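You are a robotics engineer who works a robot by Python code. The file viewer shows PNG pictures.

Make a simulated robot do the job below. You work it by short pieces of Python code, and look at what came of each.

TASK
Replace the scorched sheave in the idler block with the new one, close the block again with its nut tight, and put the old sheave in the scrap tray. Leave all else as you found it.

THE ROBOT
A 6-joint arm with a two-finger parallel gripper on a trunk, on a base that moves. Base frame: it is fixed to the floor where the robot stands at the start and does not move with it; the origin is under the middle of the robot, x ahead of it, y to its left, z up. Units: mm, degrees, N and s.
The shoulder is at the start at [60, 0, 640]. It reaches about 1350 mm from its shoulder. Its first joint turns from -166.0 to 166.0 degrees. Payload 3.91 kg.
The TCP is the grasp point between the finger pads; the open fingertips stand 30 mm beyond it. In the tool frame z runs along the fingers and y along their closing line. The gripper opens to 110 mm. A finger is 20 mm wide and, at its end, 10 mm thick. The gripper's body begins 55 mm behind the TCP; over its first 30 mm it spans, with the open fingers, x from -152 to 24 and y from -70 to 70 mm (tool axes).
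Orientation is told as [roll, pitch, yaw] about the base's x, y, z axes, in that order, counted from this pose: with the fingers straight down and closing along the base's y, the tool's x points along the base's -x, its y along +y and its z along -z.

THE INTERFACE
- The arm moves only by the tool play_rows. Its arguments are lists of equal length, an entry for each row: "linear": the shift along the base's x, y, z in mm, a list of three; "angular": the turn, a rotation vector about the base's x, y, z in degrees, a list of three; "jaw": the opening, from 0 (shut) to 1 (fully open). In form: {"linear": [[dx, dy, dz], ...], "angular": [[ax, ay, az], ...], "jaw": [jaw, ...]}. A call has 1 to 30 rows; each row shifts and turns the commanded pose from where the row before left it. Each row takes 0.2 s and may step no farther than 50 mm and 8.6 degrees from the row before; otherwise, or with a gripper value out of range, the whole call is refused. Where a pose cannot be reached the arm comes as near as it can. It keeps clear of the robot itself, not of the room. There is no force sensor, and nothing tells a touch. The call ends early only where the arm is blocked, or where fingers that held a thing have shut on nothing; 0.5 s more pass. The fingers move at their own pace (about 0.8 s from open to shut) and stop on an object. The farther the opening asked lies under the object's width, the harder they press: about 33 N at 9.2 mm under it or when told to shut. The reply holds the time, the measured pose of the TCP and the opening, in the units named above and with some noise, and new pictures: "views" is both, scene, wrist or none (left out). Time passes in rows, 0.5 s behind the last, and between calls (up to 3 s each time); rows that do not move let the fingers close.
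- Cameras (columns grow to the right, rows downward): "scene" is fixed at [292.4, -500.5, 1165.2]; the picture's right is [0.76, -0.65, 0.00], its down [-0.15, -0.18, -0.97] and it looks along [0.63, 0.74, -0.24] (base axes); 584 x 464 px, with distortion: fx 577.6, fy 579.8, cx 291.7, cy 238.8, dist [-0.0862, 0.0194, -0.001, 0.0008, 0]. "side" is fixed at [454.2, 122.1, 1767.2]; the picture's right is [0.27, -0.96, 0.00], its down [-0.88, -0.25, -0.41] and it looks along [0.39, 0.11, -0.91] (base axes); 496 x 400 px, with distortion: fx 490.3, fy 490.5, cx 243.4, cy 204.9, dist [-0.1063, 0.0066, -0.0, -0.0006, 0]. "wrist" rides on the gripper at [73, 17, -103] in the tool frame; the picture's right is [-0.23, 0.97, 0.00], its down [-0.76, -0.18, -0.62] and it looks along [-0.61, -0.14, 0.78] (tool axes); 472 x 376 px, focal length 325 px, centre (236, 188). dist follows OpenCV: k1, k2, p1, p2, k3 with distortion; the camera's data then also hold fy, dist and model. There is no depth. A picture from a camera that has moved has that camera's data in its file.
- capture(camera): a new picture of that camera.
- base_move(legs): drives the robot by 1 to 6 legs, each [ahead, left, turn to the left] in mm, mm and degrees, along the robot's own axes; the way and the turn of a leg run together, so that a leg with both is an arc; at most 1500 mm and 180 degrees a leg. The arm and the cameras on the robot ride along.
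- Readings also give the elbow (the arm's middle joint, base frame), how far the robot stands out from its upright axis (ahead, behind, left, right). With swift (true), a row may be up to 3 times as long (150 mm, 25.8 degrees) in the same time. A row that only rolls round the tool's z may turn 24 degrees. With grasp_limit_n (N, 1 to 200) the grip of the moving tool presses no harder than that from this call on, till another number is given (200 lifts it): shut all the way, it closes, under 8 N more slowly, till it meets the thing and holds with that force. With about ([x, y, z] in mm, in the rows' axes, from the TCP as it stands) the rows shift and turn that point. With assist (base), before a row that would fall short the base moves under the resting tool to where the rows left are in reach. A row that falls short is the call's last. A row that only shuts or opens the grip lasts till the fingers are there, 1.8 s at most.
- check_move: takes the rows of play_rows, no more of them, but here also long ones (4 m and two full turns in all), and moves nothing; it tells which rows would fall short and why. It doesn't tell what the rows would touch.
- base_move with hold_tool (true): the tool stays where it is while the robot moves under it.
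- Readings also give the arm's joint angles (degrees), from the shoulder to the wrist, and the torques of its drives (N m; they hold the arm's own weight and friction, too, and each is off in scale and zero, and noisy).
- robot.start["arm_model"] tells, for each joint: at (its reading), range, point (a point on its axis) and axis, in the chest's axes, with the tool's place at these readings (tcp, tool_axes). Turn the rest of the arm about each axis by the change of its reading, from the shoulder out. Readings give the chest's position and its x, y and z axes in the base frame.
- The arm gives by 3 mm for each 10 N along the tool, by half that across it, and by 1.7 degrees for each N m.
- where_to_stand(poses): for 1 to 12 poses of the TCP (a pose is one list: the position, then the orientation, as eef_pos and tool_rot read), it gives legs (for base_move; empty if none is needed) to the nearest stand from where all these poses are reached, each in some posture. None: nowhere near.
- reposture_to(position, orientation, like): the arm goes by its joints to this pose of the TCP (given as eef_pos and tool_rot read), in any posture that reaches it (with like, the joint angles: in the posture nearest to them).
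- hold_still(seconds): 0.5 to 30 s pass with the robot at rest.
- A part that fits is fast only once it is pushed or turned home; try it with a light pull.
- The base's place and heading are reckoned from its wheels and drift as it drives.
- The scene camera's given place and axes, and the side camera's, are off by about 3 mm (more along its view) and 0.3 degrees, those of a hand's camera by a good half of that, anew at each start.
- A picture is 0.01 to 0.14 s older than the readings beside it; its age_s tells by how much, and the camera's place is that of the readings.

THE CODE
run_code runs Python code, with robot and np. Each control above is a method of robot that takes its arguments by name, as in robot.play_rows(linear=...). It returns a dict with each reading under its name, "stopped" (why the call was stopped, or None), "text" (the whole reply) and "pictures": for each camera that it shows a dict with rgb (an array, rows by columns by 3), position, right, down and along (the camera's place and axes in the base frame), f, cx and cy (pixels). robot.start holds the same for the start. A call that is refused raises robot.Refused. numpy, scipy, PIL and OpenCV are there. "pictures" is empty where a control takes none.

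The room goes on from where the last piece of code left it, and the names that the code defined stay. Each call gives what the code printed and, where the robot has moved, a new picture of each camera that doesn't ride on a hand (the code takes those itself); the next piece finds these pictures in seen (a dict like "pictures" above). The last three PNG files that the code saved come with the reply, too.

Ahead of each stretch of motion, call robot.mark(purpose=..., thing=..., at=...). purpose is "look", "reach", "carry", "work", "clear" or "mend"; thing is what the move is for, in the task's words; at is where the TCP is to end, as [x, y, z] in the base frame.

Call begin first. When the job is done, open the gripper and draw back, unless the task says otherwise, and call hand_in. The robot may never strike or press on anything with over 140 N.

Request:
begin()

```text
The code runs in /workdir/runs/start0.
t: 0.0
eef_pos: [425.9, 416.0, 1092.4]
tool_rot: [-0.1, 0.1, 0.0]
grip_width: 109.9
joint angles: [-48.7, -4.0, 0.0, 92.1, 0.0, 91.8, 48.7]
joint torques: [1.49, -20.89, 0.37, -18.53, -0.12, -0.04, -0.2]
elbow: [64.9, 5.5, 1233.7]
robot x, y, heading: [-0.5, -4.9, 0.1]
stands out: [579.0, 305.0, 485.0, 305.0]
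chest position: [61.0, 0.3, 639.8]
chest axes: [[1.0, 0.0, -0.0021], [0.0, 1.0, -0.0013], [0.0021, 0.0013, 1.0]]
at 0 s; pictures: scene, side
```

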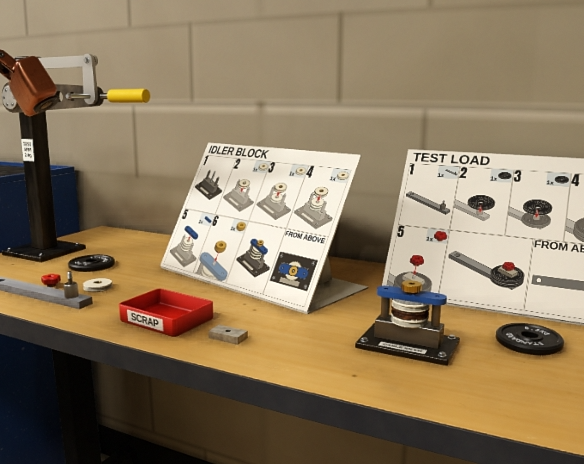

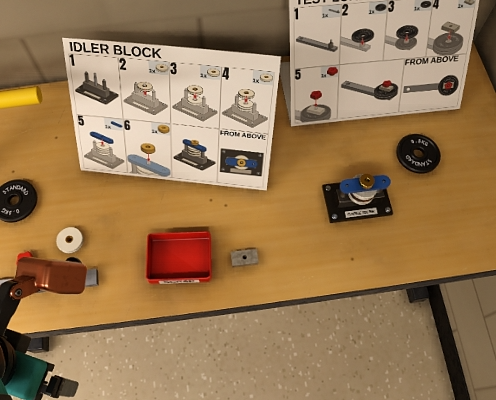

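```python
from PIL import Image
import cv2
print(robot.start.keys())
print(robot.start['arm_model'])
for k,v in robot.start['pictures'].items():
    print(k,{a:b for a,b in v.items() if a!='rgb'})
def crop(p,box,s,name):
    im=Image.fromarray(np.asarray(p['rgb'] if isinstance(p,dict) else p).astype(np.uint8)).crop(box)
    im=im.resize((im.width*s,im.height*s),Image.BICUBIC); im.save(name)
P=robot.start['pictures']
crop(P['scene'],(340,240,480,380),7,'a.png')
crop(P['scene'],(150,130,370,320),5,'b.png')
crop(P['side'],(50,30,290,200),5,'c.png')
```

```text
dict_keys(['stopped', 'text', 't', 'eef_pos', 'tool_rot', 'grip_width', 'joint angles', 'joint torques', 'elbow', 'robot x, y, heading', 'stands out', 'chest position', 'chest axes', 'pictures', 'arm_model'])
{'at': [-48.72, -4.01, 0.0, 92.1, -0.04, 91.85, 48.73], 'range': [[-164.0, 164.0], [-84.0, 118.0], [0.0, 0.0], [2.0, 147.0], [-164.0, 164.0], [-115.0, 115.0], [-172.0, 172.0]], 'point': [[-1.0, -0.6, -149.4], [-1.3, -0.8, 0.6], [-9.9, -10.4, 178.0], [0.5, 1.9, 595.2], [114.8, 132.2, 647.7], [360.2, 411.7, 661.0], [360.4, 411.8, 591.0]], 'axis': [[0.0021, 0.0013, -1.0], [-0.7515, 0.6597, -0.0007], [0.0, 0.0, 0.0], [-0.7515, 0.6597, -0.0007], [0.6593, 0.751, 0.0357], [-0.7515, 0.6598, -0.0014], [0.0033, 0.0017, -1.0]], 'slides': [False, False, False, False, False, False, False], 'tcp': [360.8, 412.0, 456.0], 'tool_axes': [[-1.0, 0.0002, -0.0033], [0.0001, 1.0, 0.0017], [0.0033, 0.0017, -1.0]]}
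scene {'position': array([ 292.4, -500.5, 1165.2]), 'right': array([ 0.7632, -0.6462,  0.    ]), 'down': array([-0.1541, -0.182 , -0.9711]), 'along': array([ 0.6275,  0.7412, -0.2385]), 'f': 577.6, 'cx': 291.7, 'cy': 238.8, 'fy': 579.8, 'dist': array([-0.0862,  0.0194, -0.001 ,  0.0008,  0.    ]), 'model': 'radial', 'age_s': 0.101}
wrist {'position': array([ 353.5,  432.2, 1194.8]), 'right': array([2.274e-01, 9.738e-01, 3.000e-04]), 'down': array([ 0.7622, -0.1781,  0.6223]), 'along': array([ 0.6061, -0.1412, -0.7828]), 'f': 324.9, 'cx': 236.0, 'cy': 188.0, 'age_s': 0.031}
side {'position': array([ 454.2,  122.1, 1767.2]), 'right': array([ 0.2734, -0.9619,  0.    ]), 'down': array([-0.8792, -0.2499, -0.4056]), 'along': array([ 0.3901,  0.1109, -0.9141]), 'f': 490.3, 'cx': 243.4, 'cy': 204.9, 'fy': 490.5, 'dist': array([-0.1063,  0.0066, -0.    , -0.0006,  0.    ]), 'model': 'radial', 'age_s': 0.073}
at 0 s; pictures: a.png, b.png, c.png
```

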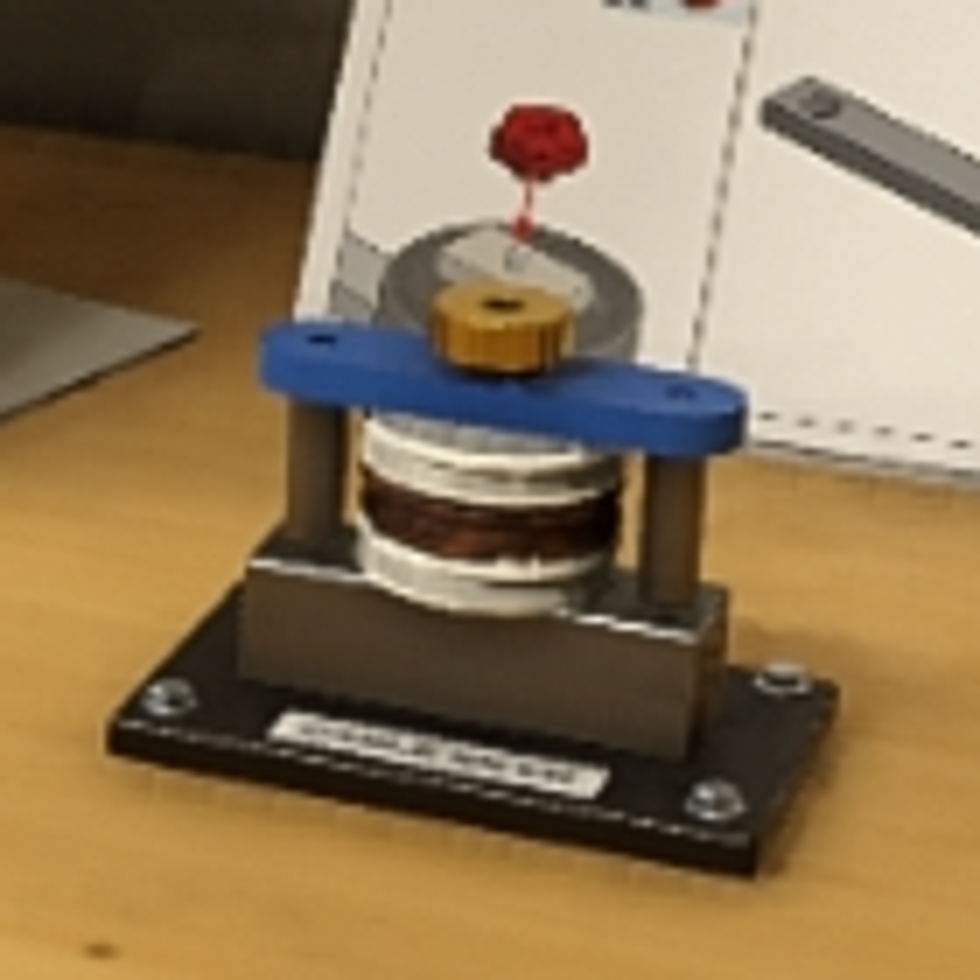

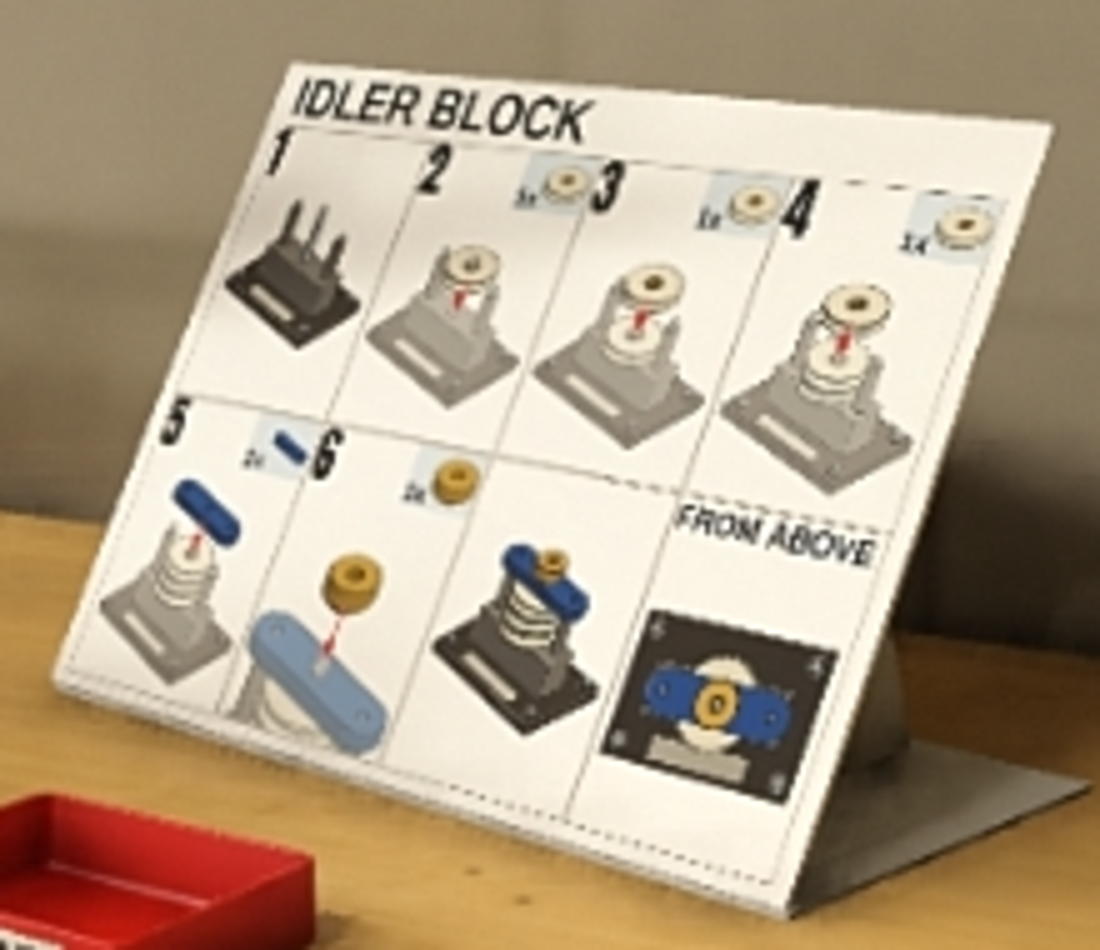

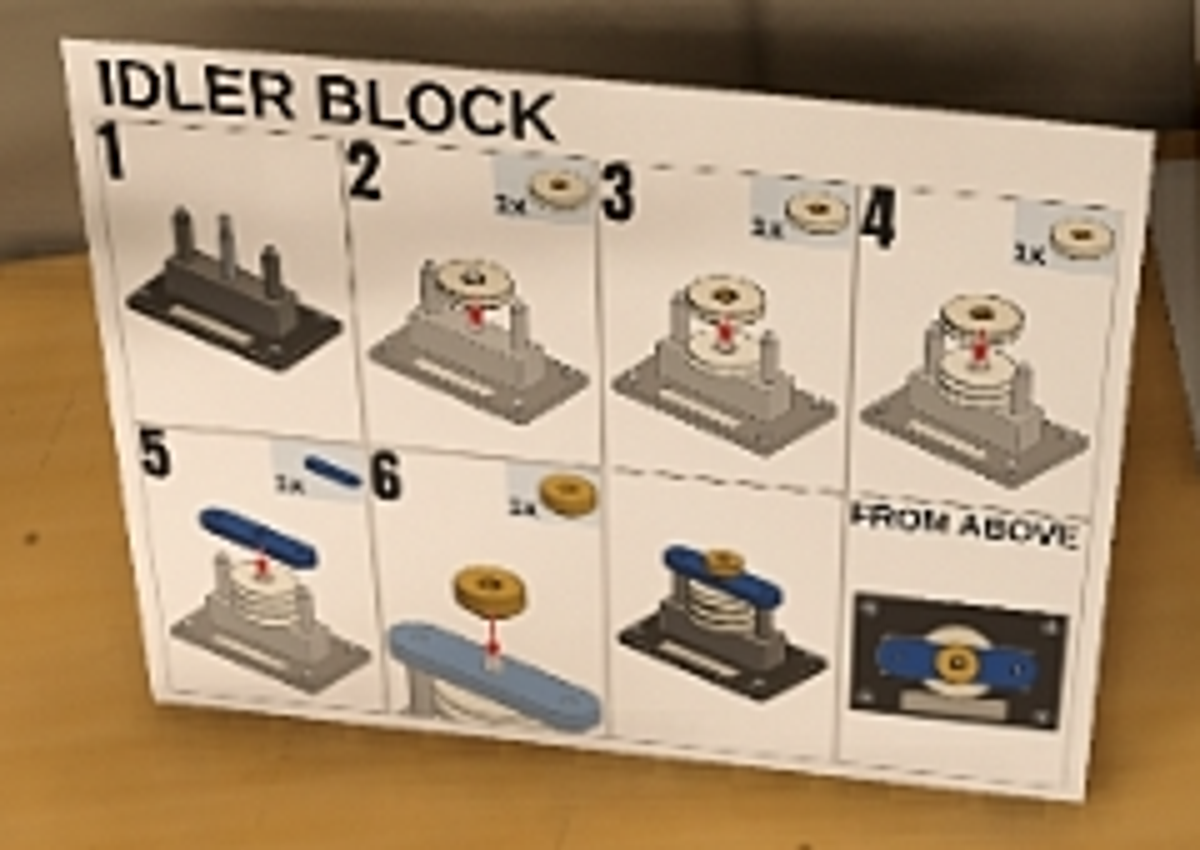

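```python
crop(P['side'],(310,155,410,235),10,'a.png')
crop(P['scene'],(0,230,260,360),4,'b.png')
crop(P['wrist'],(0,0,472,376),2,'c.png')
```

```text
at 0 s; pictures: a.png, b.png, c.png
```

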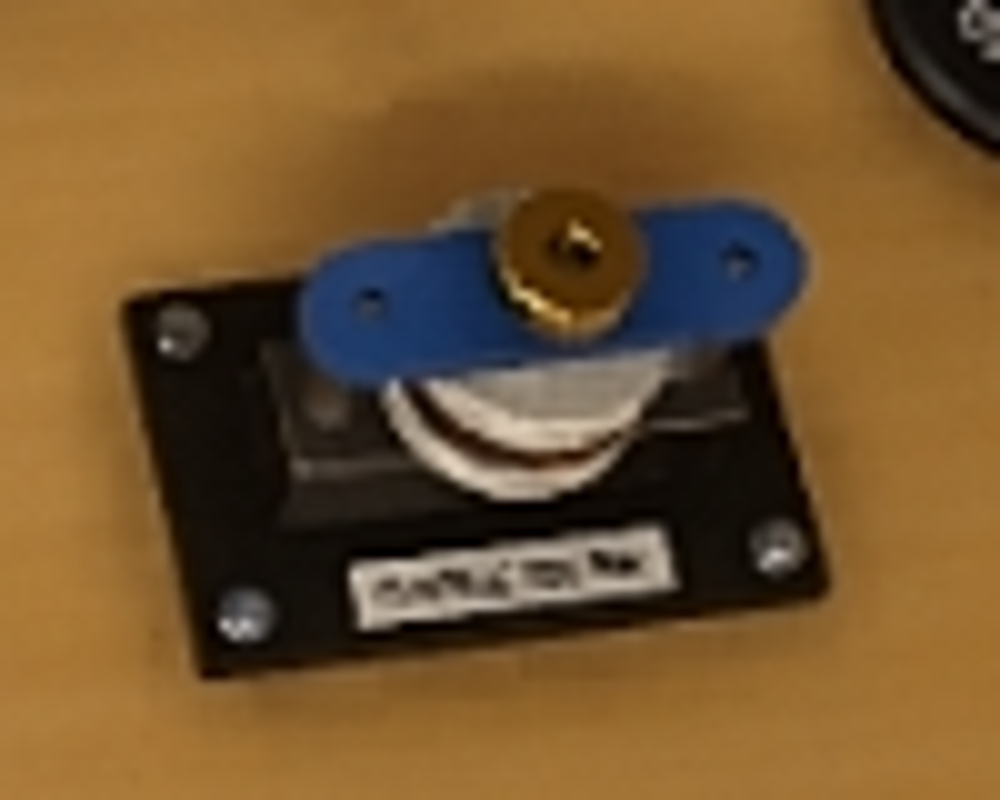

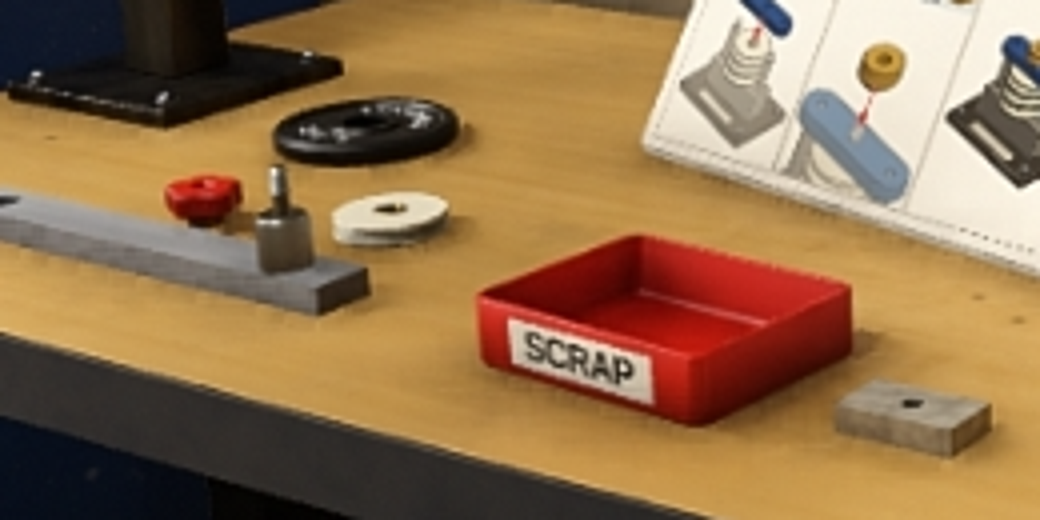

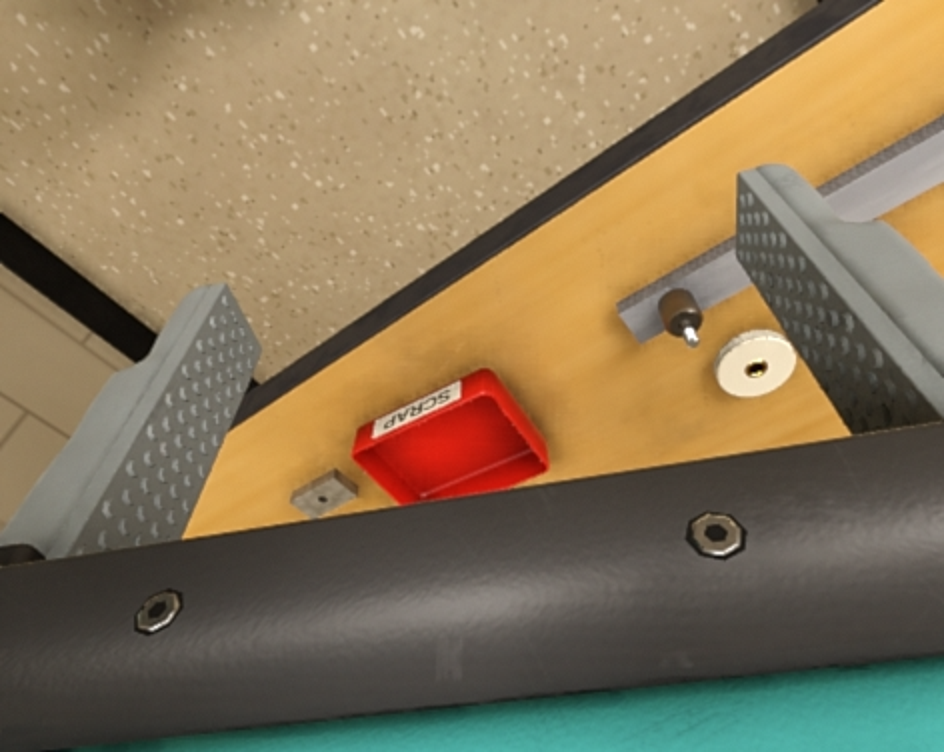

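```python
from scipy.spatial.transform import Rotation as Rot
from scipy.optimize import least_squares
def Kd(p):
    K=np.array([[p['f'],0,p['cx']],[0,p.get('fy',p['f']),p['cy']],[0,0,1.]])
    d=np.array(p.get('dist',np.zeros(5)),float)
    return K,d
def Rc(p):
    R=np.array([p['right'],p['down'],p['along']],float)
    u,s,vt=np.linalg.svd(R); return u@vt
def proj(p,X):
    X=np.atleast_2d(np.array(X,float)); K,d=Kd(p)
    c=(X-np.array(p['position']))@Rc(p).T
    x=c[:,0]/c[:,2]; y=c[:,1]/c[:,2]; r2=x*x+y*y
    rad=1+d[0]*r2+d[1]*r2**2+d[4]*r2**3
    xd=x*rad+2*d[2]*x*y+d[3]*(r2+2*x*x); yd=y*rad+d[2]*(r2+2*y*y)+2*d[3]*x*y
    return np.stack([K[0,0]*xd+K[0,2],K[1,1]*yd+K[1,2]],1)
def ray(p,uv):
    K,d=Kd(p)
    n=cv2.undistortPoints(np.array([[uv]],float),K,d)[0,0]
    v=Rc(p).T@np.array([n[0],n[1],1.]); return np.array(p['position'],float),v/np.linalg.norm(v)
def tri(*obs):
    A=np.zeros((3,3));b=np.zeros(3);rs=[]
    for p,uv in obs:
        o,v=ray(p,uv);M=np.eye(3)-np.outer(v,v);A+=M;b+=M@o;rs.append((o,M))
    X=np.linalg.solve(A,b)
    return X.round(1),[round(float(np.linalg.norm(M@(X-o))),1) for o,M in rs]
def onz(p,uv,z):
    o,v=ray(p,uv); return o+v*(z-o[2])/v[2]
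sc,sd,wr=P['scene'],P['side'],P['wrist']
def A(x,y): return (340+x/7-.5,240+y/7-.5)
def B(x,y): return (310+x/10-.5,155+y/10-.5)
for n,a,b in [('nut top',(503,303),(573,250)),('holeL',(321,340),(370,303)),('holeR',(682,391),(740,260)),('base FL',(110,722),(200,675)),('base FR',(757,843),(829,592)),('boltFL',(168,694),(246,614)),('boltFR',(715,797),(777,545)),('bodyFL',(248,563),(291,467)),('bodyFR',(697,632),(745,414))]:
    print(n,tri((sc,A(*a)),(sd,B(*b))))
print('new',tri((sc,(97.3,281.5)),(sd,(68.5,238.5)),(wr,(378,184))))
print('plate',tri((sc,(227.5,330.3)),(sd,(244,257)),(wr,(160.5,249))))
print('sign1 TR',tri((sc,(360,155)),(sd,(281,56))),'TL',tri((sc,(208,142)),(sd,(62,38))),'BR',tri((sc,(307.5,313)),(sd,(266.5,190))),'BL',tri((sc,(160,267)),(sd,(81,170))))
print('sign2 BL',tri((sc,(381,297)),(sd,(291,125))))
```

```text
nut top (array([947.7,   3.8, 899.1]), [2.4, 2.4])
holeL (array([932.2,  39.9, 885.2]), [2.3, 2.3])
holeR (array([962.8, -31.7, 885.4]), [2.6, 2.6])
base FL (array([878.7,  50.3, 808. ]), [3.7, 3.7])
base FR (array([933.6, -76.8, 808.5]), [3.1, 3.1])
boltFL (array([891.9,  44.6, 813. ]), [2.7, 2.7])
boltFR (array([939.1, -63. , 812.3]), [2.6, 2.6])
bodyFL (array([916.1,  44.2, 836.9]), [2.4, 2.4])
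bodyFR (array([953.3, -46.3, 839.1]), [2.3, 2.3])
new (array([690.4, 569.4, 813.4]), [4.1, 3.1, 1.5])
plate (array([752.9, 202.9, 813.4]), [3.4, 3.3, 0.6])
sign1 TR (array([1064.1,  222. , 1062.3]), [1.8, 1.8]) TL (array([ 998.4,  633.9, 1065. ]), [4.0, 4.0]) BR (array([916.7, 198.9, 802.4]), [2.9, 2.9]) BL (array([851.4, 612.6, 803.5]), [3.3, 3.3])
sign2 BL (array([1099.1,  188.3,  793.1]), [0.8, 0.8])
at 0 s; pictures: none, as the robot has not moved
```

```python
def cap(cam,n=1):
    ims=[];pos=[];ax=[]
    for i in range(n):
        r=robot.capture(camera=cam); p=r['pictures'][cam]; ims.append(np.asarray(p['rgb'],float)); pos.append(p['position']); ax.append([p['right'],p['down'],p['along']])
    q=dict(p); q['rgb']=np.mean(ims,0); q['position']=np.mean(pos,0); a=np.mean(ax,0); q['right'],q['down'],q['along']=a
    q['_r']={k:v for k,v in r.items() if k!='pictures'}; q['_pos']=np.array(pos)
    return q
sc0=cap('scene',6); sd0=cap('side',6); wr0=cap('wrist',4)
print(wr0['_r']); print(wr0['_pos'])
crop(sc0,(0,0,200,270),4,'a.png')
crop(sd0,(0,160,200,400),4,'b.png')
crop(sc0,(350,265,470,370),9,'c.png')
print(proj(sd0,[426,416,1092]),proj(sc0,[426,416,1092]))
print(tri((sc,(35,85)),(sd,(55,277))))
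for uv in [(291,125),(459,108)]: print(onz(sd,uv,800))
print(tri((sc,(407,150)),(sd,(289,-20))))
```

```text
{'stopped': None, 'text': 'taken', 'taken': ''}
[[ 353.5  432.2 1194.8]
 [ 353.5  432.2 1194.8]
 [ 353.5  432.2 1194.8]
 [ 353.5  432.2 1194.8]]
[[ 27.95380642 371.95840528]] [[-58.80586646 155.03432403]]
(array([ 550.3,  388.9, 1185.4]), [5.9, 5.9])
[1093.76902973  188.26112579  800.        ]
[1258.85391414 -195.24290111  800.        ]
(array([1255.2,  258.4, 1062.2]), [6.2, 6.2])
at 0 s; pictures: a.png, b.png, c.png
```

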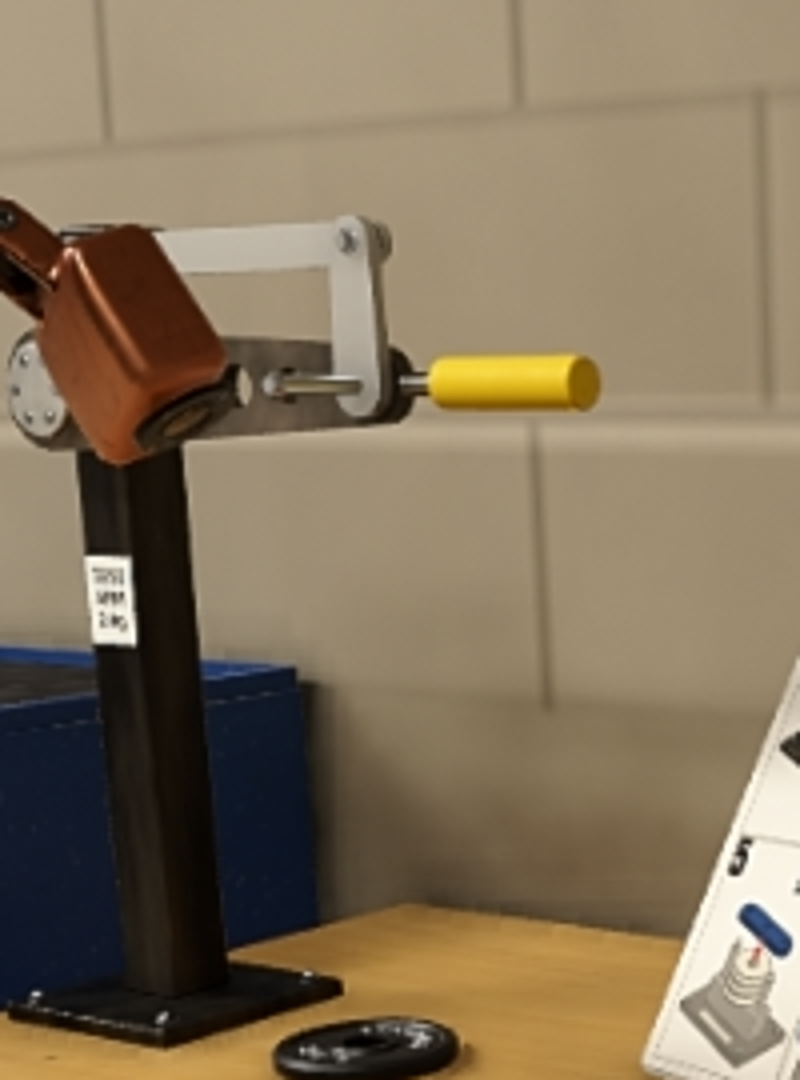

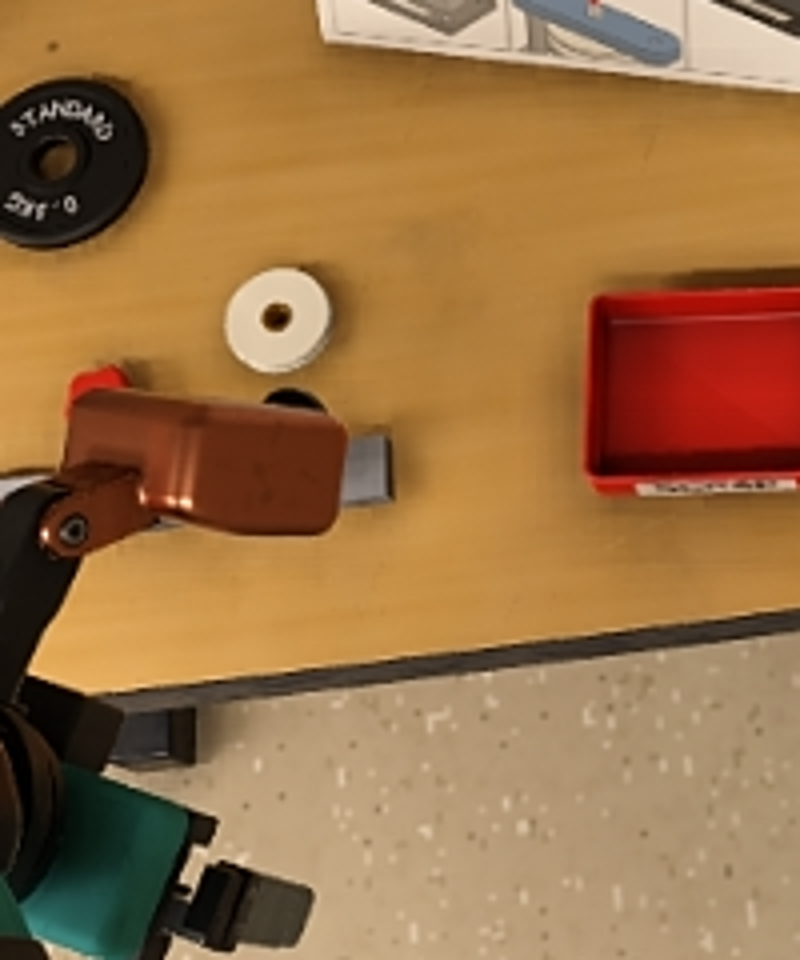

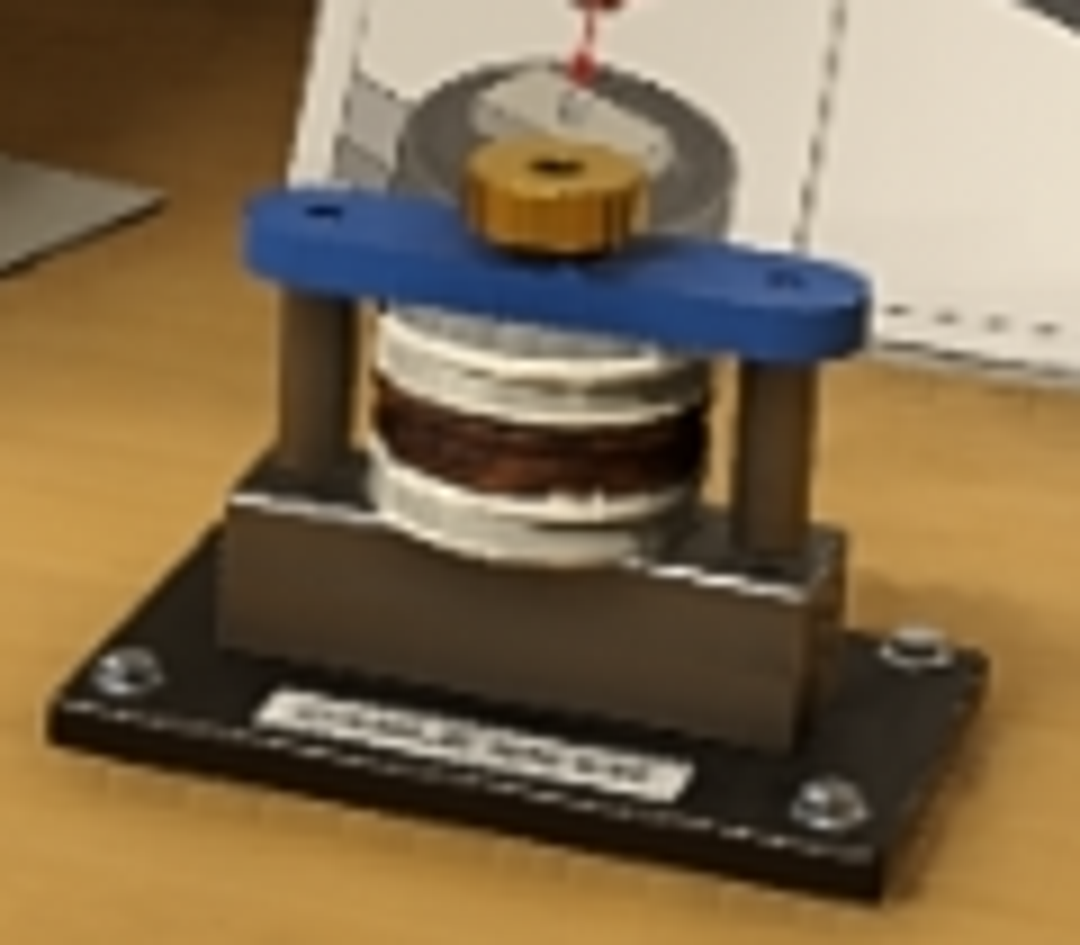

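```python
C=dict(p=np.array([425.9,416.0,1092.4]),yaw=0.0,jaw=1.0)
LOG=[]
def show(r):
    print('t',r['t'],'pos',r['eef_pos'],'rot',r['tool_rot'],'w',r['grip_width'],'stop',r['stopped'],'| cmd',C['p'].round(1),round(C['yaw'],1))
    print('   q',r['joint angles'],'tau',r['joint torques'])
def play(lin,dyaw,jaw,quiet=False,**kw):
    lin=np.array(lin,float); n=len(lin); r=None
    for i in range(0,n,30):
        r=robot.play_rows(linear=lin[i:i+30].tolist(),angular=[[0,0,float(a)] for a in dyaw[i:i+30]],jaw=[float(j) for j in jaw[i:i+30]],**kw)
        C['p']=C['p']+lin[i:i+30].sum(0); C['yaw']+=float(np.sum(dyaw[i:i+30])); C['jaw']=float(jaw[i:i+30][-1])
        LOG.append((dict(C),{k:v for k,v in r.items() if k!='pictures'}))
        if r['stopped']: print(r['text']); break
    if not quiet: show(r)
    return r
def plan(wps,v=42.,w=8.2,blend=25.,acc=16.,vend=None):
    # wps: list of (xyz,yaw,jaw[,vmax]); rounded corners, eased speed. v in mm/row
    pts=[np.r_[C['p'],C['yaw'],C['jaw']]]; vs=[]
    for q in wps:
        pts.append(np.r_[np.array(q[0],float),pts[-1][3] if q[1] is None else q[1],pts[-1][4] if q[2] is None else q[2]]); vs.append(q[3] if len(q)>3 else v)
    L=lambda d:max(np.linalg.norm(d[:3]),abs(d[3])*v/w,1e-6)
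    bl=blend if np.ndim(blend) else [blend]*len(pts)
    dense=[pts[0]];dv=[vs[0]]
    for i in range(1,len(pts)):
        a=dense[-1]; b=pts[i]
        if i<len(pts)-1:
            l0=L(b-pts[i-1]);l1=L(pts[i+1]-b); d=min(bl[i-1],l0/2,l1/2)
            e=b+(pts[i-1]-b)*d/l0; f=b+(pts[i+1]-b)*d/l1
        else: e=b
        for s in np.linspace(0,1,200)[1:]: dense.append(a+(e-a)*s); dv.append(vs[i-1])
        if i<len(pts)-1:
            for s in np.linspace(0,1,60)[1:]: dense.append((1-s)**2*e+2*s*(1-s)*b+s*s*f); dv.append(max(vs[i-1],vs[i]))
    D=np.array(dense); ds=np.array([L(d) for d in np.diff(D,axis=0)]); vel=np.array(dv,float); vel[0]=0;vel[-1]=0
    for i in range(1,len(vel)): vel[i]=min(vel[i],np.sqrt(vel[i-1]**2+2*acc*ds[i-1]))
    for i in range(len(vel)-2,-1,-1): vel[i]=min(vel[i],np.sqrt(vel[i+1]**2+2*acc*ds[i]))
    T=np.r_[0,np.cumsum(2*ds/np.maximum(vel[1:]+vel[:-1],1e-6))]; n=max(1,int(np.ceil(T[-1])))
    S=np.stack([np.interp(np.linspace(0,T[-1],n+1),T,D[:,k]) for k in range(5)],1)
    d=np.diff(S,axis=0)
    return d[:,:3],d[:,3],np.clip(S[1:,4],0,1)
def go(wps,kw={},**k):
    l,y,j=plan(wps,**k); return play(l,y,j,**kw)
def chk(wps,**k):
    l,y,j=plan(wps,**k); print(len(l),'rows')
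    m=int(np.ceil(len(l)/30)); idx=np.arange(0,len(l),m)
    l=np.add.reduceat(l,idx);y=np.add.reduceat(y,idx);j=j[idx]
    print(robot.check_move(linear=l.tolist(),angular=[[0,0,float(a)] for a in y],jaw=j.tolist())['text'])
chk([((930,25,1005),-67,0.75),((948,4,955),-157,0.55),((948,4,918),-157,0.55),((948,4,918),160,0.55)])
robot.mark(purpose='reach',thing='nut of the idler block',at=[948,4,918])
r=go([((930,25,1005),-67,0.75)])
w1=cap('wrist',4); print(w1['position'],w1['along'])
crop(w1,(0,0,472,376),2,'a.png')
```

```text
68 rows
every row is in reach
t 4.9 pos [930.7, 22.3, 1004.7] rot [-0.1, 0.0, -67.1] w 82.0 stop None | cmd [ 930.   25. 1005.] -67.0
   q [-1.5, 28.2, 0.0, 58.8, -0.2, 92.8, 68.5] tau [0.97, -51.78, 0.24, -19.52, -0.17, 0.0, -0.16]
[ 918.6   96.6 1108.3] [ 0.105  -0.6167 -0.7802]
at 5 s; pictures: scene, side, a.png
```

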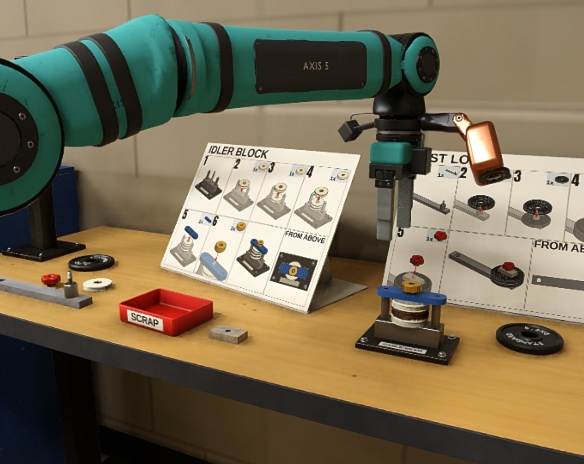

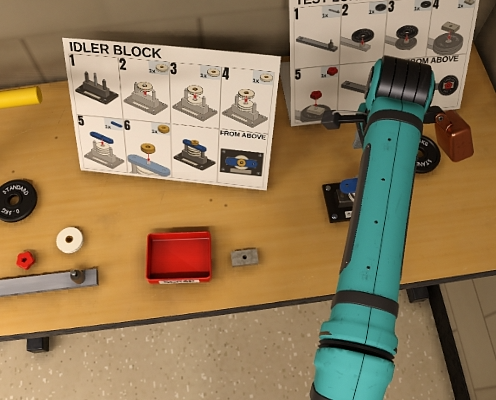

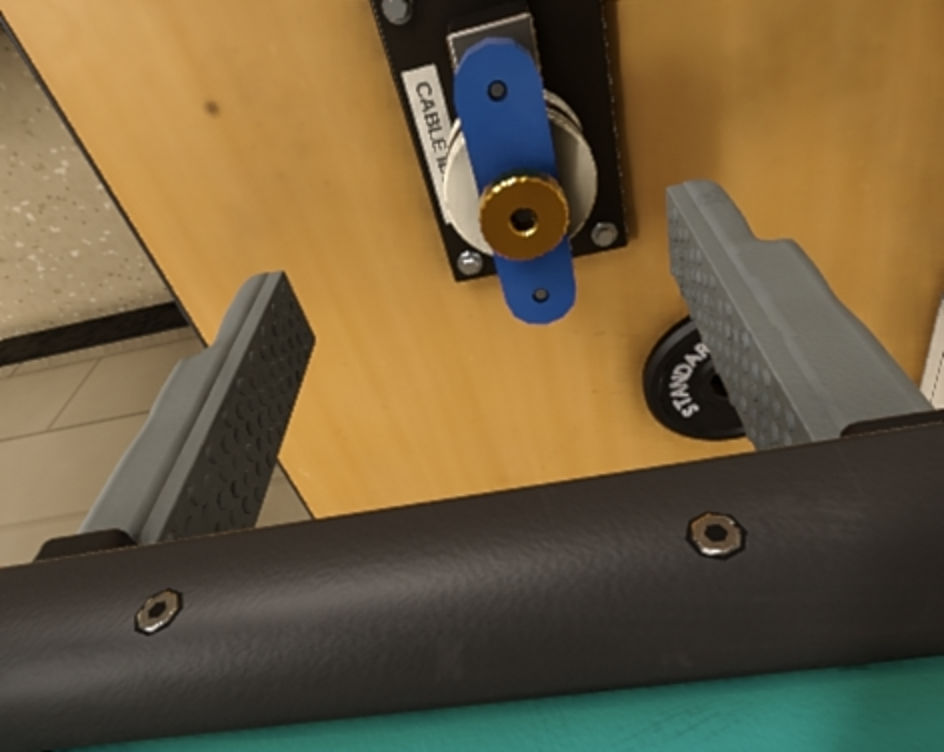

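```python
print(r['text']); print(w1['_pos'])
print(w1['right'],w1['down'],w1['along'])
crop(w1,(200,0,330,170),7,'a.png')
sc1=cap('scene',6)
crop(sc1,(330,100,520,370),4,'b.png')
crop(w1,(90,70,410,230),4,'c.png')
```

```text
t: 4.9
eef_pos: [930.7, 22.3, 1004.7]
tool_rot: [-0.1, 0.0, -67.1]
grip_width: 82.0
joint angles: [-1.5, 28.2, 0.0, 58.8, -0.2, 92.8, 68.5]
joint torques: [0.97, -51.78, 0.24, -19.52, -0.17, 0.0, -0.16]
elbow: [380.6, 4.3, 1141.1]
joints allow a turn about the tool's z of: [100.0, -240.0]
robot x, y, heading: [-0.5, -4.9, 0.1]
stands out: [1006.0, 304.0, 305.0, 305.0]
chest position: [62.7, 0.6, 639.4]
chest axes: [[1.0, 0.0, -0.0053], [0.0, 1.0, -0.0001], [0.0053, 0.0001, 1.0]]
[[ 918.6   96.6 1108.3]
 [ 918.6   96.6 1108.3]
 [ 918.6   96.6 1108.3]
 [ 918.6   96.6 1108.3]]
[ 0.9853  0.1709 -0.0025] [ 0.1349 -0.7684  0.6255] [ 0.105  -0.6167 -0.7802]
at 5 s; pictures: a.png, b.png, c.png
```

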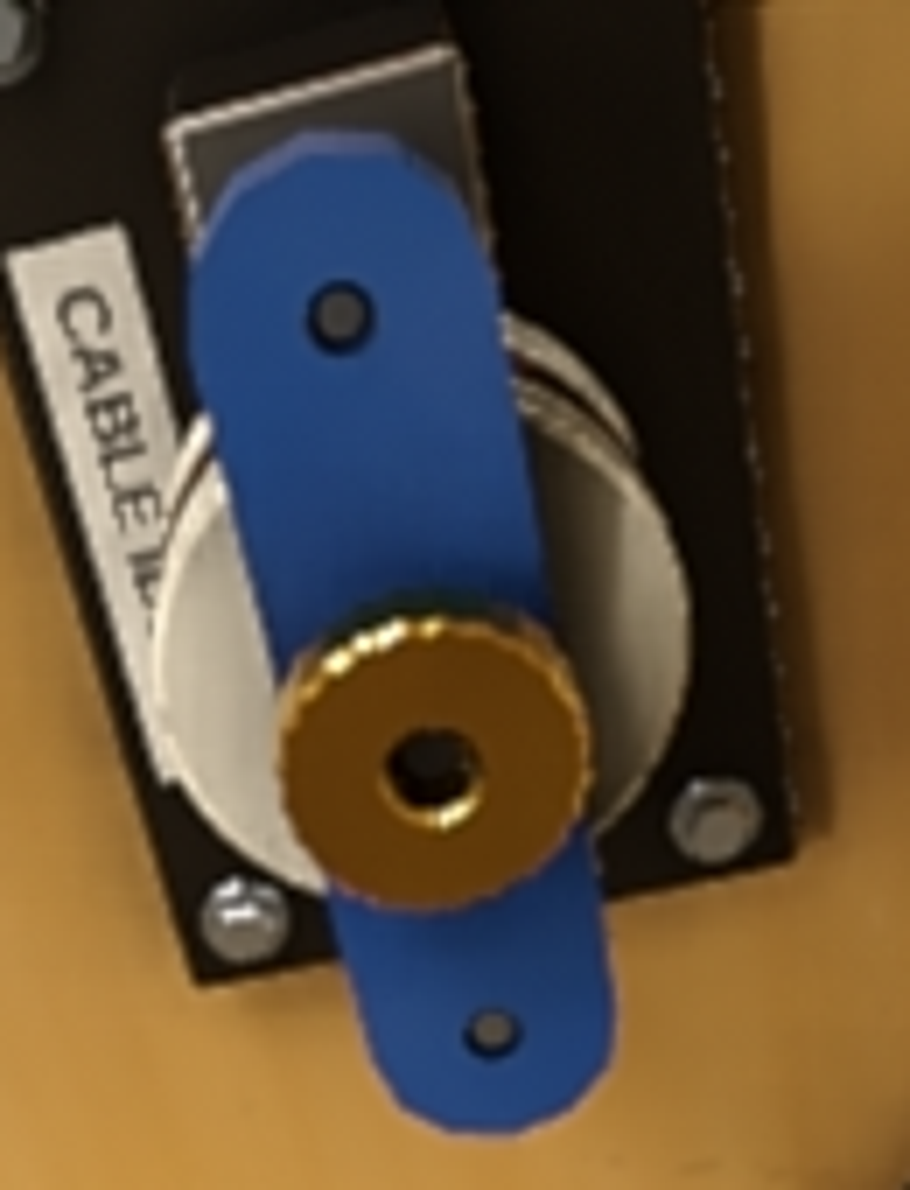

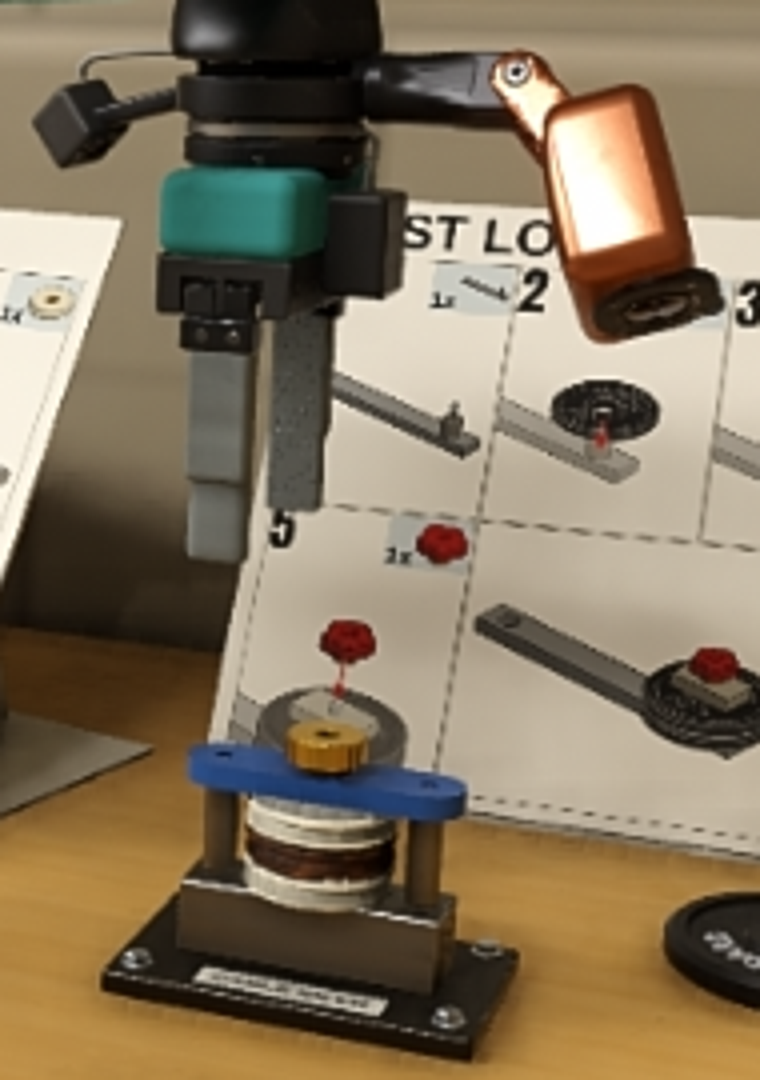

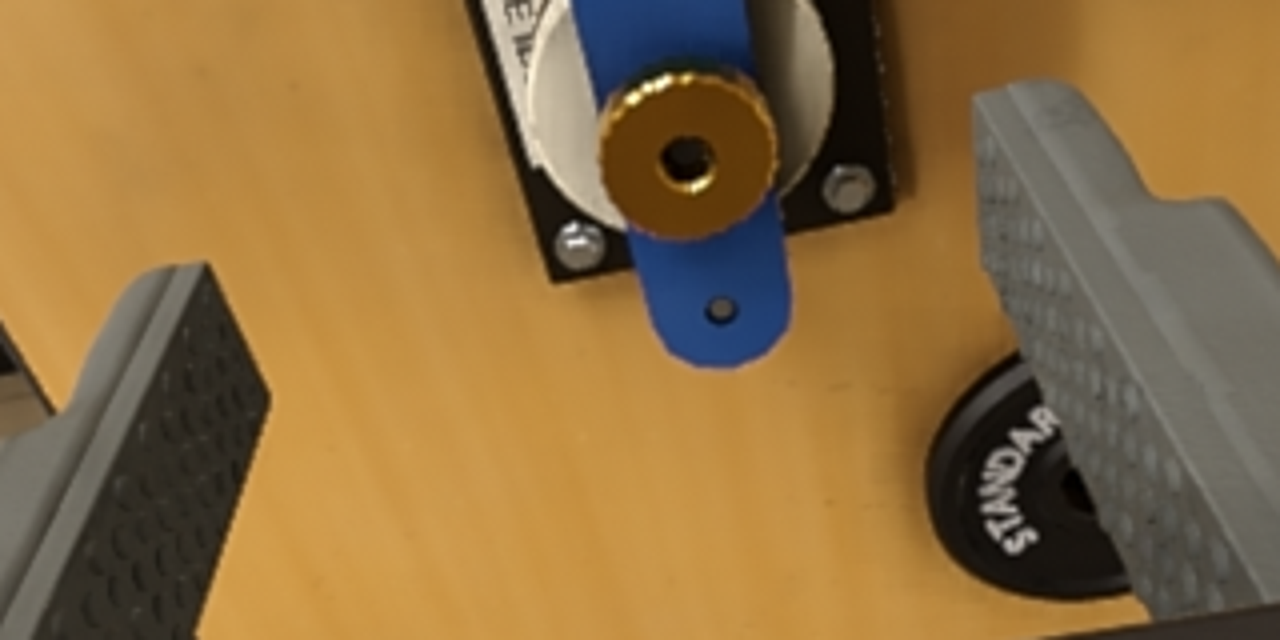

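```python
def px(box,s):
    return lambda x,y:(box[0]+x/s-.5,box[1]+y/s-.5)
R0=np.diag([-1.,1,-1])
def Rtool(rot): return Rot.from_euler('xyz',rot,degrees=True).as_matrix()@R0
def camtool(p,r):
    Rt=Rtool(r['tool_rot']); return Rt.T@(np.array(p['position'])-np.array(r['eef_pos'])), Rc(p)@Rt
r1=r
print(camtool(wr,robot.start)); print(camtool(w1,r1))
W=px((200,0),7); A9=px((350,265),9)
feat1=dict(nut=W(434,774),holeL=W(341,319),holeR=W(493,1034),boltFR=W(246,922),boltBR=W(716,828),baseFR=W(199,986),baseBR=W(799,855),bodyFL=W(166,130),bodyBL=W(458,45))
for n,a,b in [('nut',(555,166),(573,250)),('holeL',(323,211),(370,303)),('holeR',(787,277),(740,260)),('boltFR',(830,800),(777,545)),('baseFR',(882,858),(829,592)),('bodyFL',(229,497),(291,467))]:
    print(n,tri((sc,A9(*a)),(w1,feat1[n])),tri((sd,B(*b)),(w1,feat1[n])))
def tips(r,w=None):
    w=r['grip_width'] if w is None else w
    T=np.array([[10,-w/2,30],[-10,-w/2,30],[10,w/2,30],[-10,w/2,30]])
    return T@Rtool(r['tool_rot']).T+np.array(r['eef_pos'])
F=px((90,70),4)
print(proj(w1,tips(r1))); print([F(*q) for q in [(208,263),(272,400),(973,97),(981,268)]])
print((proj(sc,tips(r1))+.5-[330,100])*4)
```

```text
(array([  72.57861135,   16.02147452, -102.30160081]), array([[-0.2273422 ,  0.97381196, -0.0024083 ],
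       [-0.76113807, -0.17923376, -0.62333305],
       [-0.60744083, -0.13987686,  0.78195275]]))
(array([  73.15247543,   17.58472301, -103.63084895]), array([[-2.25953203e-01,  9.74137825e-01,  8.05243115e-04],
       [-7.60364313e-01, -1.75851178e-01, -6.25237934e-01],
       [-6.08926318e-01, -1.41886792e-01,  7.80433775e-01]]))
nut (array([951.6,   3.4, 899.5]), [1.0, 1.0]) (array([951.5,   2.3, 892.8]), [3.0, 3.0])
holeL (array([935.7,  39.5, 885.8]), [0.4, 0.4]) (array([936.1,  38.6, 875.7]), [2.0, 2.0])
holeR (array([967.2, -32.4, 886.3]), [1.0, 1.0]) (array([966.2, -33. , 881.5]), [3.6, 3.6])
boltFR (array([943.8, -63.5, 812.3]), [0.8, 0.8]) (array([943. , -65.1, 805.2]), [3.2, 3.2])
baseFR (array([938.9, -77.2, 808.8]), [0.9, 0.9]) (array([937.6, -79. , 801.1]), [3.8, 3.8])
bodyFL (array([917.5,  42.6, 838.3]), [0.0, 0.0]) (array([917.1,  43.3, 831.7]), [2.0, 2.0])
[[144.17551962 133.73445059]
 [160.02084958 168.05112303]
 [322.6571809   95.60329935]
 [325.38068505 135.61679104]]
[(141.5, 135.25), (157.5, 169.5), (332.75, 93.75), (334.75, 136.5)]
[[199.21619285 554.45368589]
 [254.70996108 560.68797211]
 [268.17644913 508.80058612]
 [319.68153805 514.08384851]]
at 5 s; pictures: none, as the robot has not moved
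```

```python
print(proj(wr,tips(robot.start)))
crop(wr0,(80,60,420,230),4,'a.png')
crop(sc1,(365,170,425,250),12,'b.png')
crop(w1,(310,75,390,175),10,'c.png')
```

```text
[[117.52729443 140.53662097]
 [135.36102571 174.30459866]
 [359.7704709   88.12243165]
 [359.59232999 129.69136313]]
at 5 s; pictures: a.png, b.png, c.png
```

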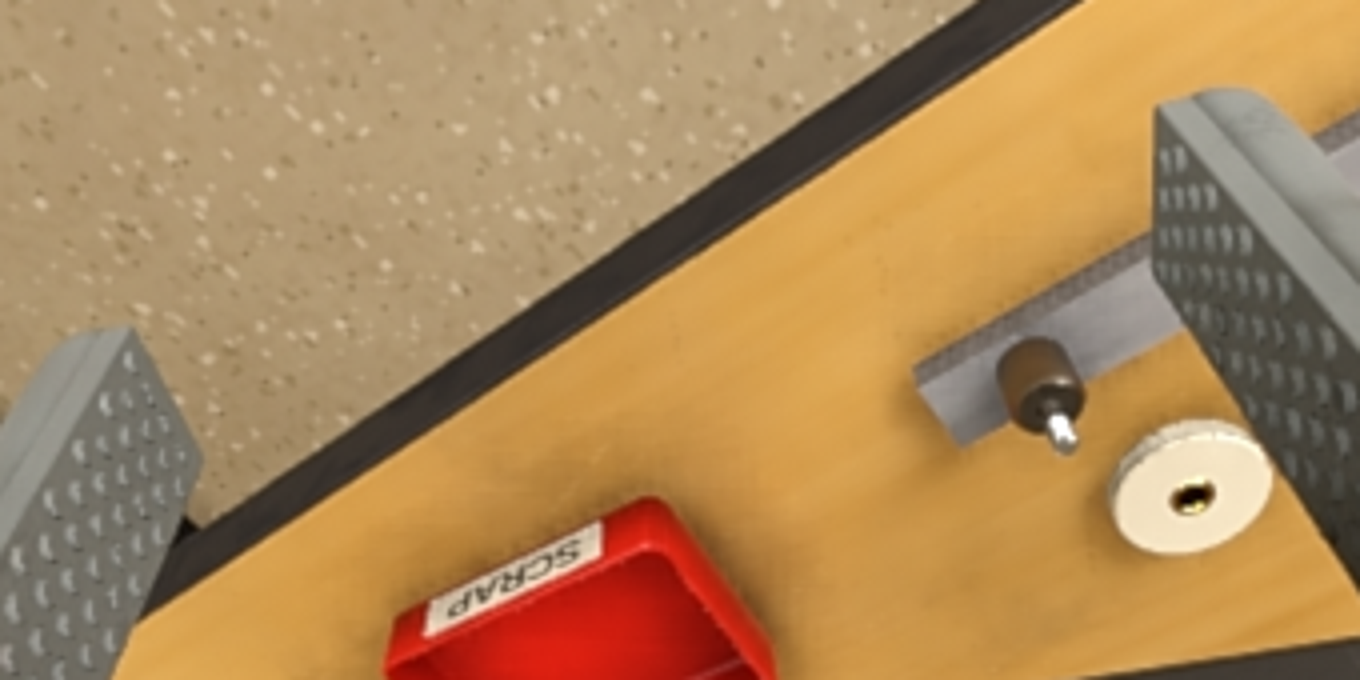

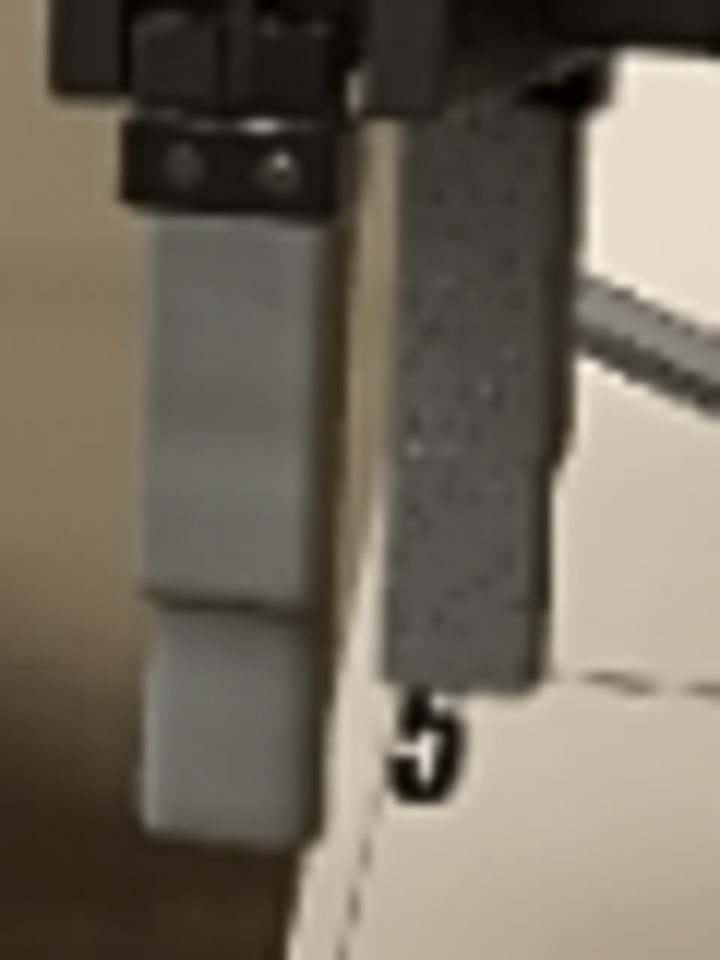

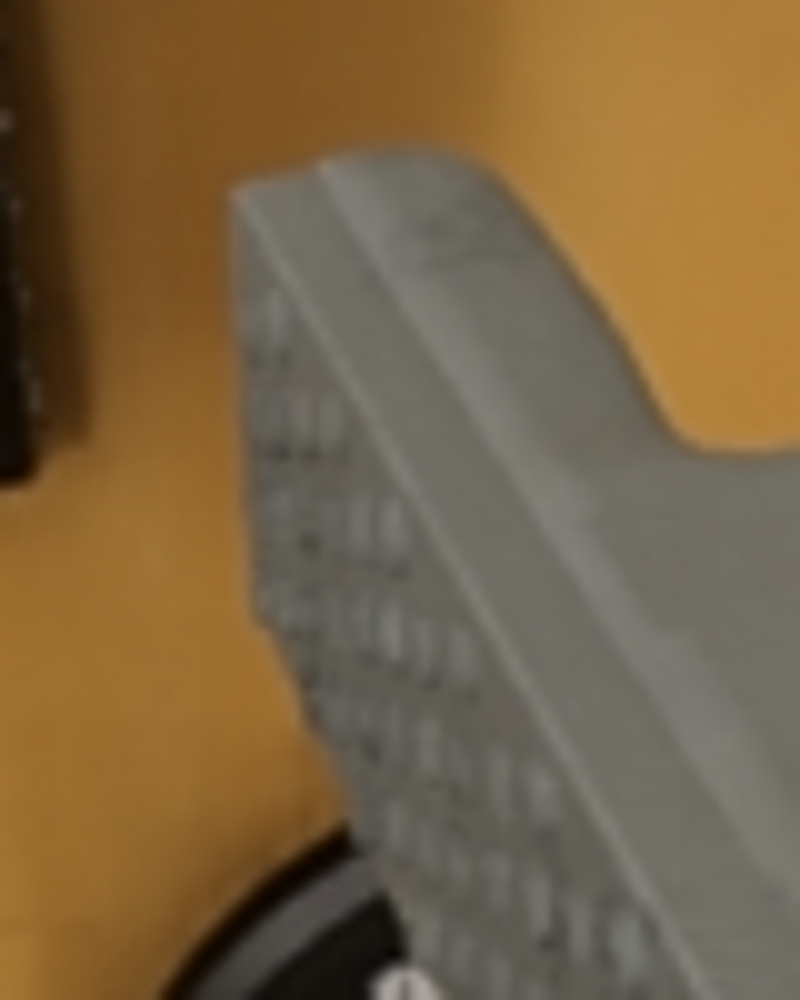

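```python
r2=go([((950,5,948),-157,0.5)])
w2=cap('wrist',4); sc2=cap('scene',6); print(w2['position'],camtool(w2,r2))
crop(w2,(0,0,472,376),2,'a.png')
crop(w2,(100,0,380,200),4,'b.png')
crop(sc2,(350,220,470,370),7,'c.png')
```

```text
t 8.2 pos [947.8, 3.0, 947.6] rot [0.1, -0.1, -157.0] w 55.5 stop None | cmd [950.   5. 948.] -157.0
   q [-0.2, 29.7, 0.0, 62.3, -0.2, 87.8, 157.2] tau [1.59, -53.07, 0.32, -19.54, 0.05, 0.17, -0.2]
[1022.1   15.7 1050.9] (array([  73.1753918,   17.5214004, -103.3974495]), array([[-2.27401012e-01,  9.73801110e-01, -4.20886899e-04],
       [-7.61831974e-01, -1.78171378e-01, -6.22789694e-01],
       [-6.06548285e-01, -1.41302361e-01,  7.82389174e-01]]))
at 8 s; pictures: scene, side, a.png, b.png, c.png
```

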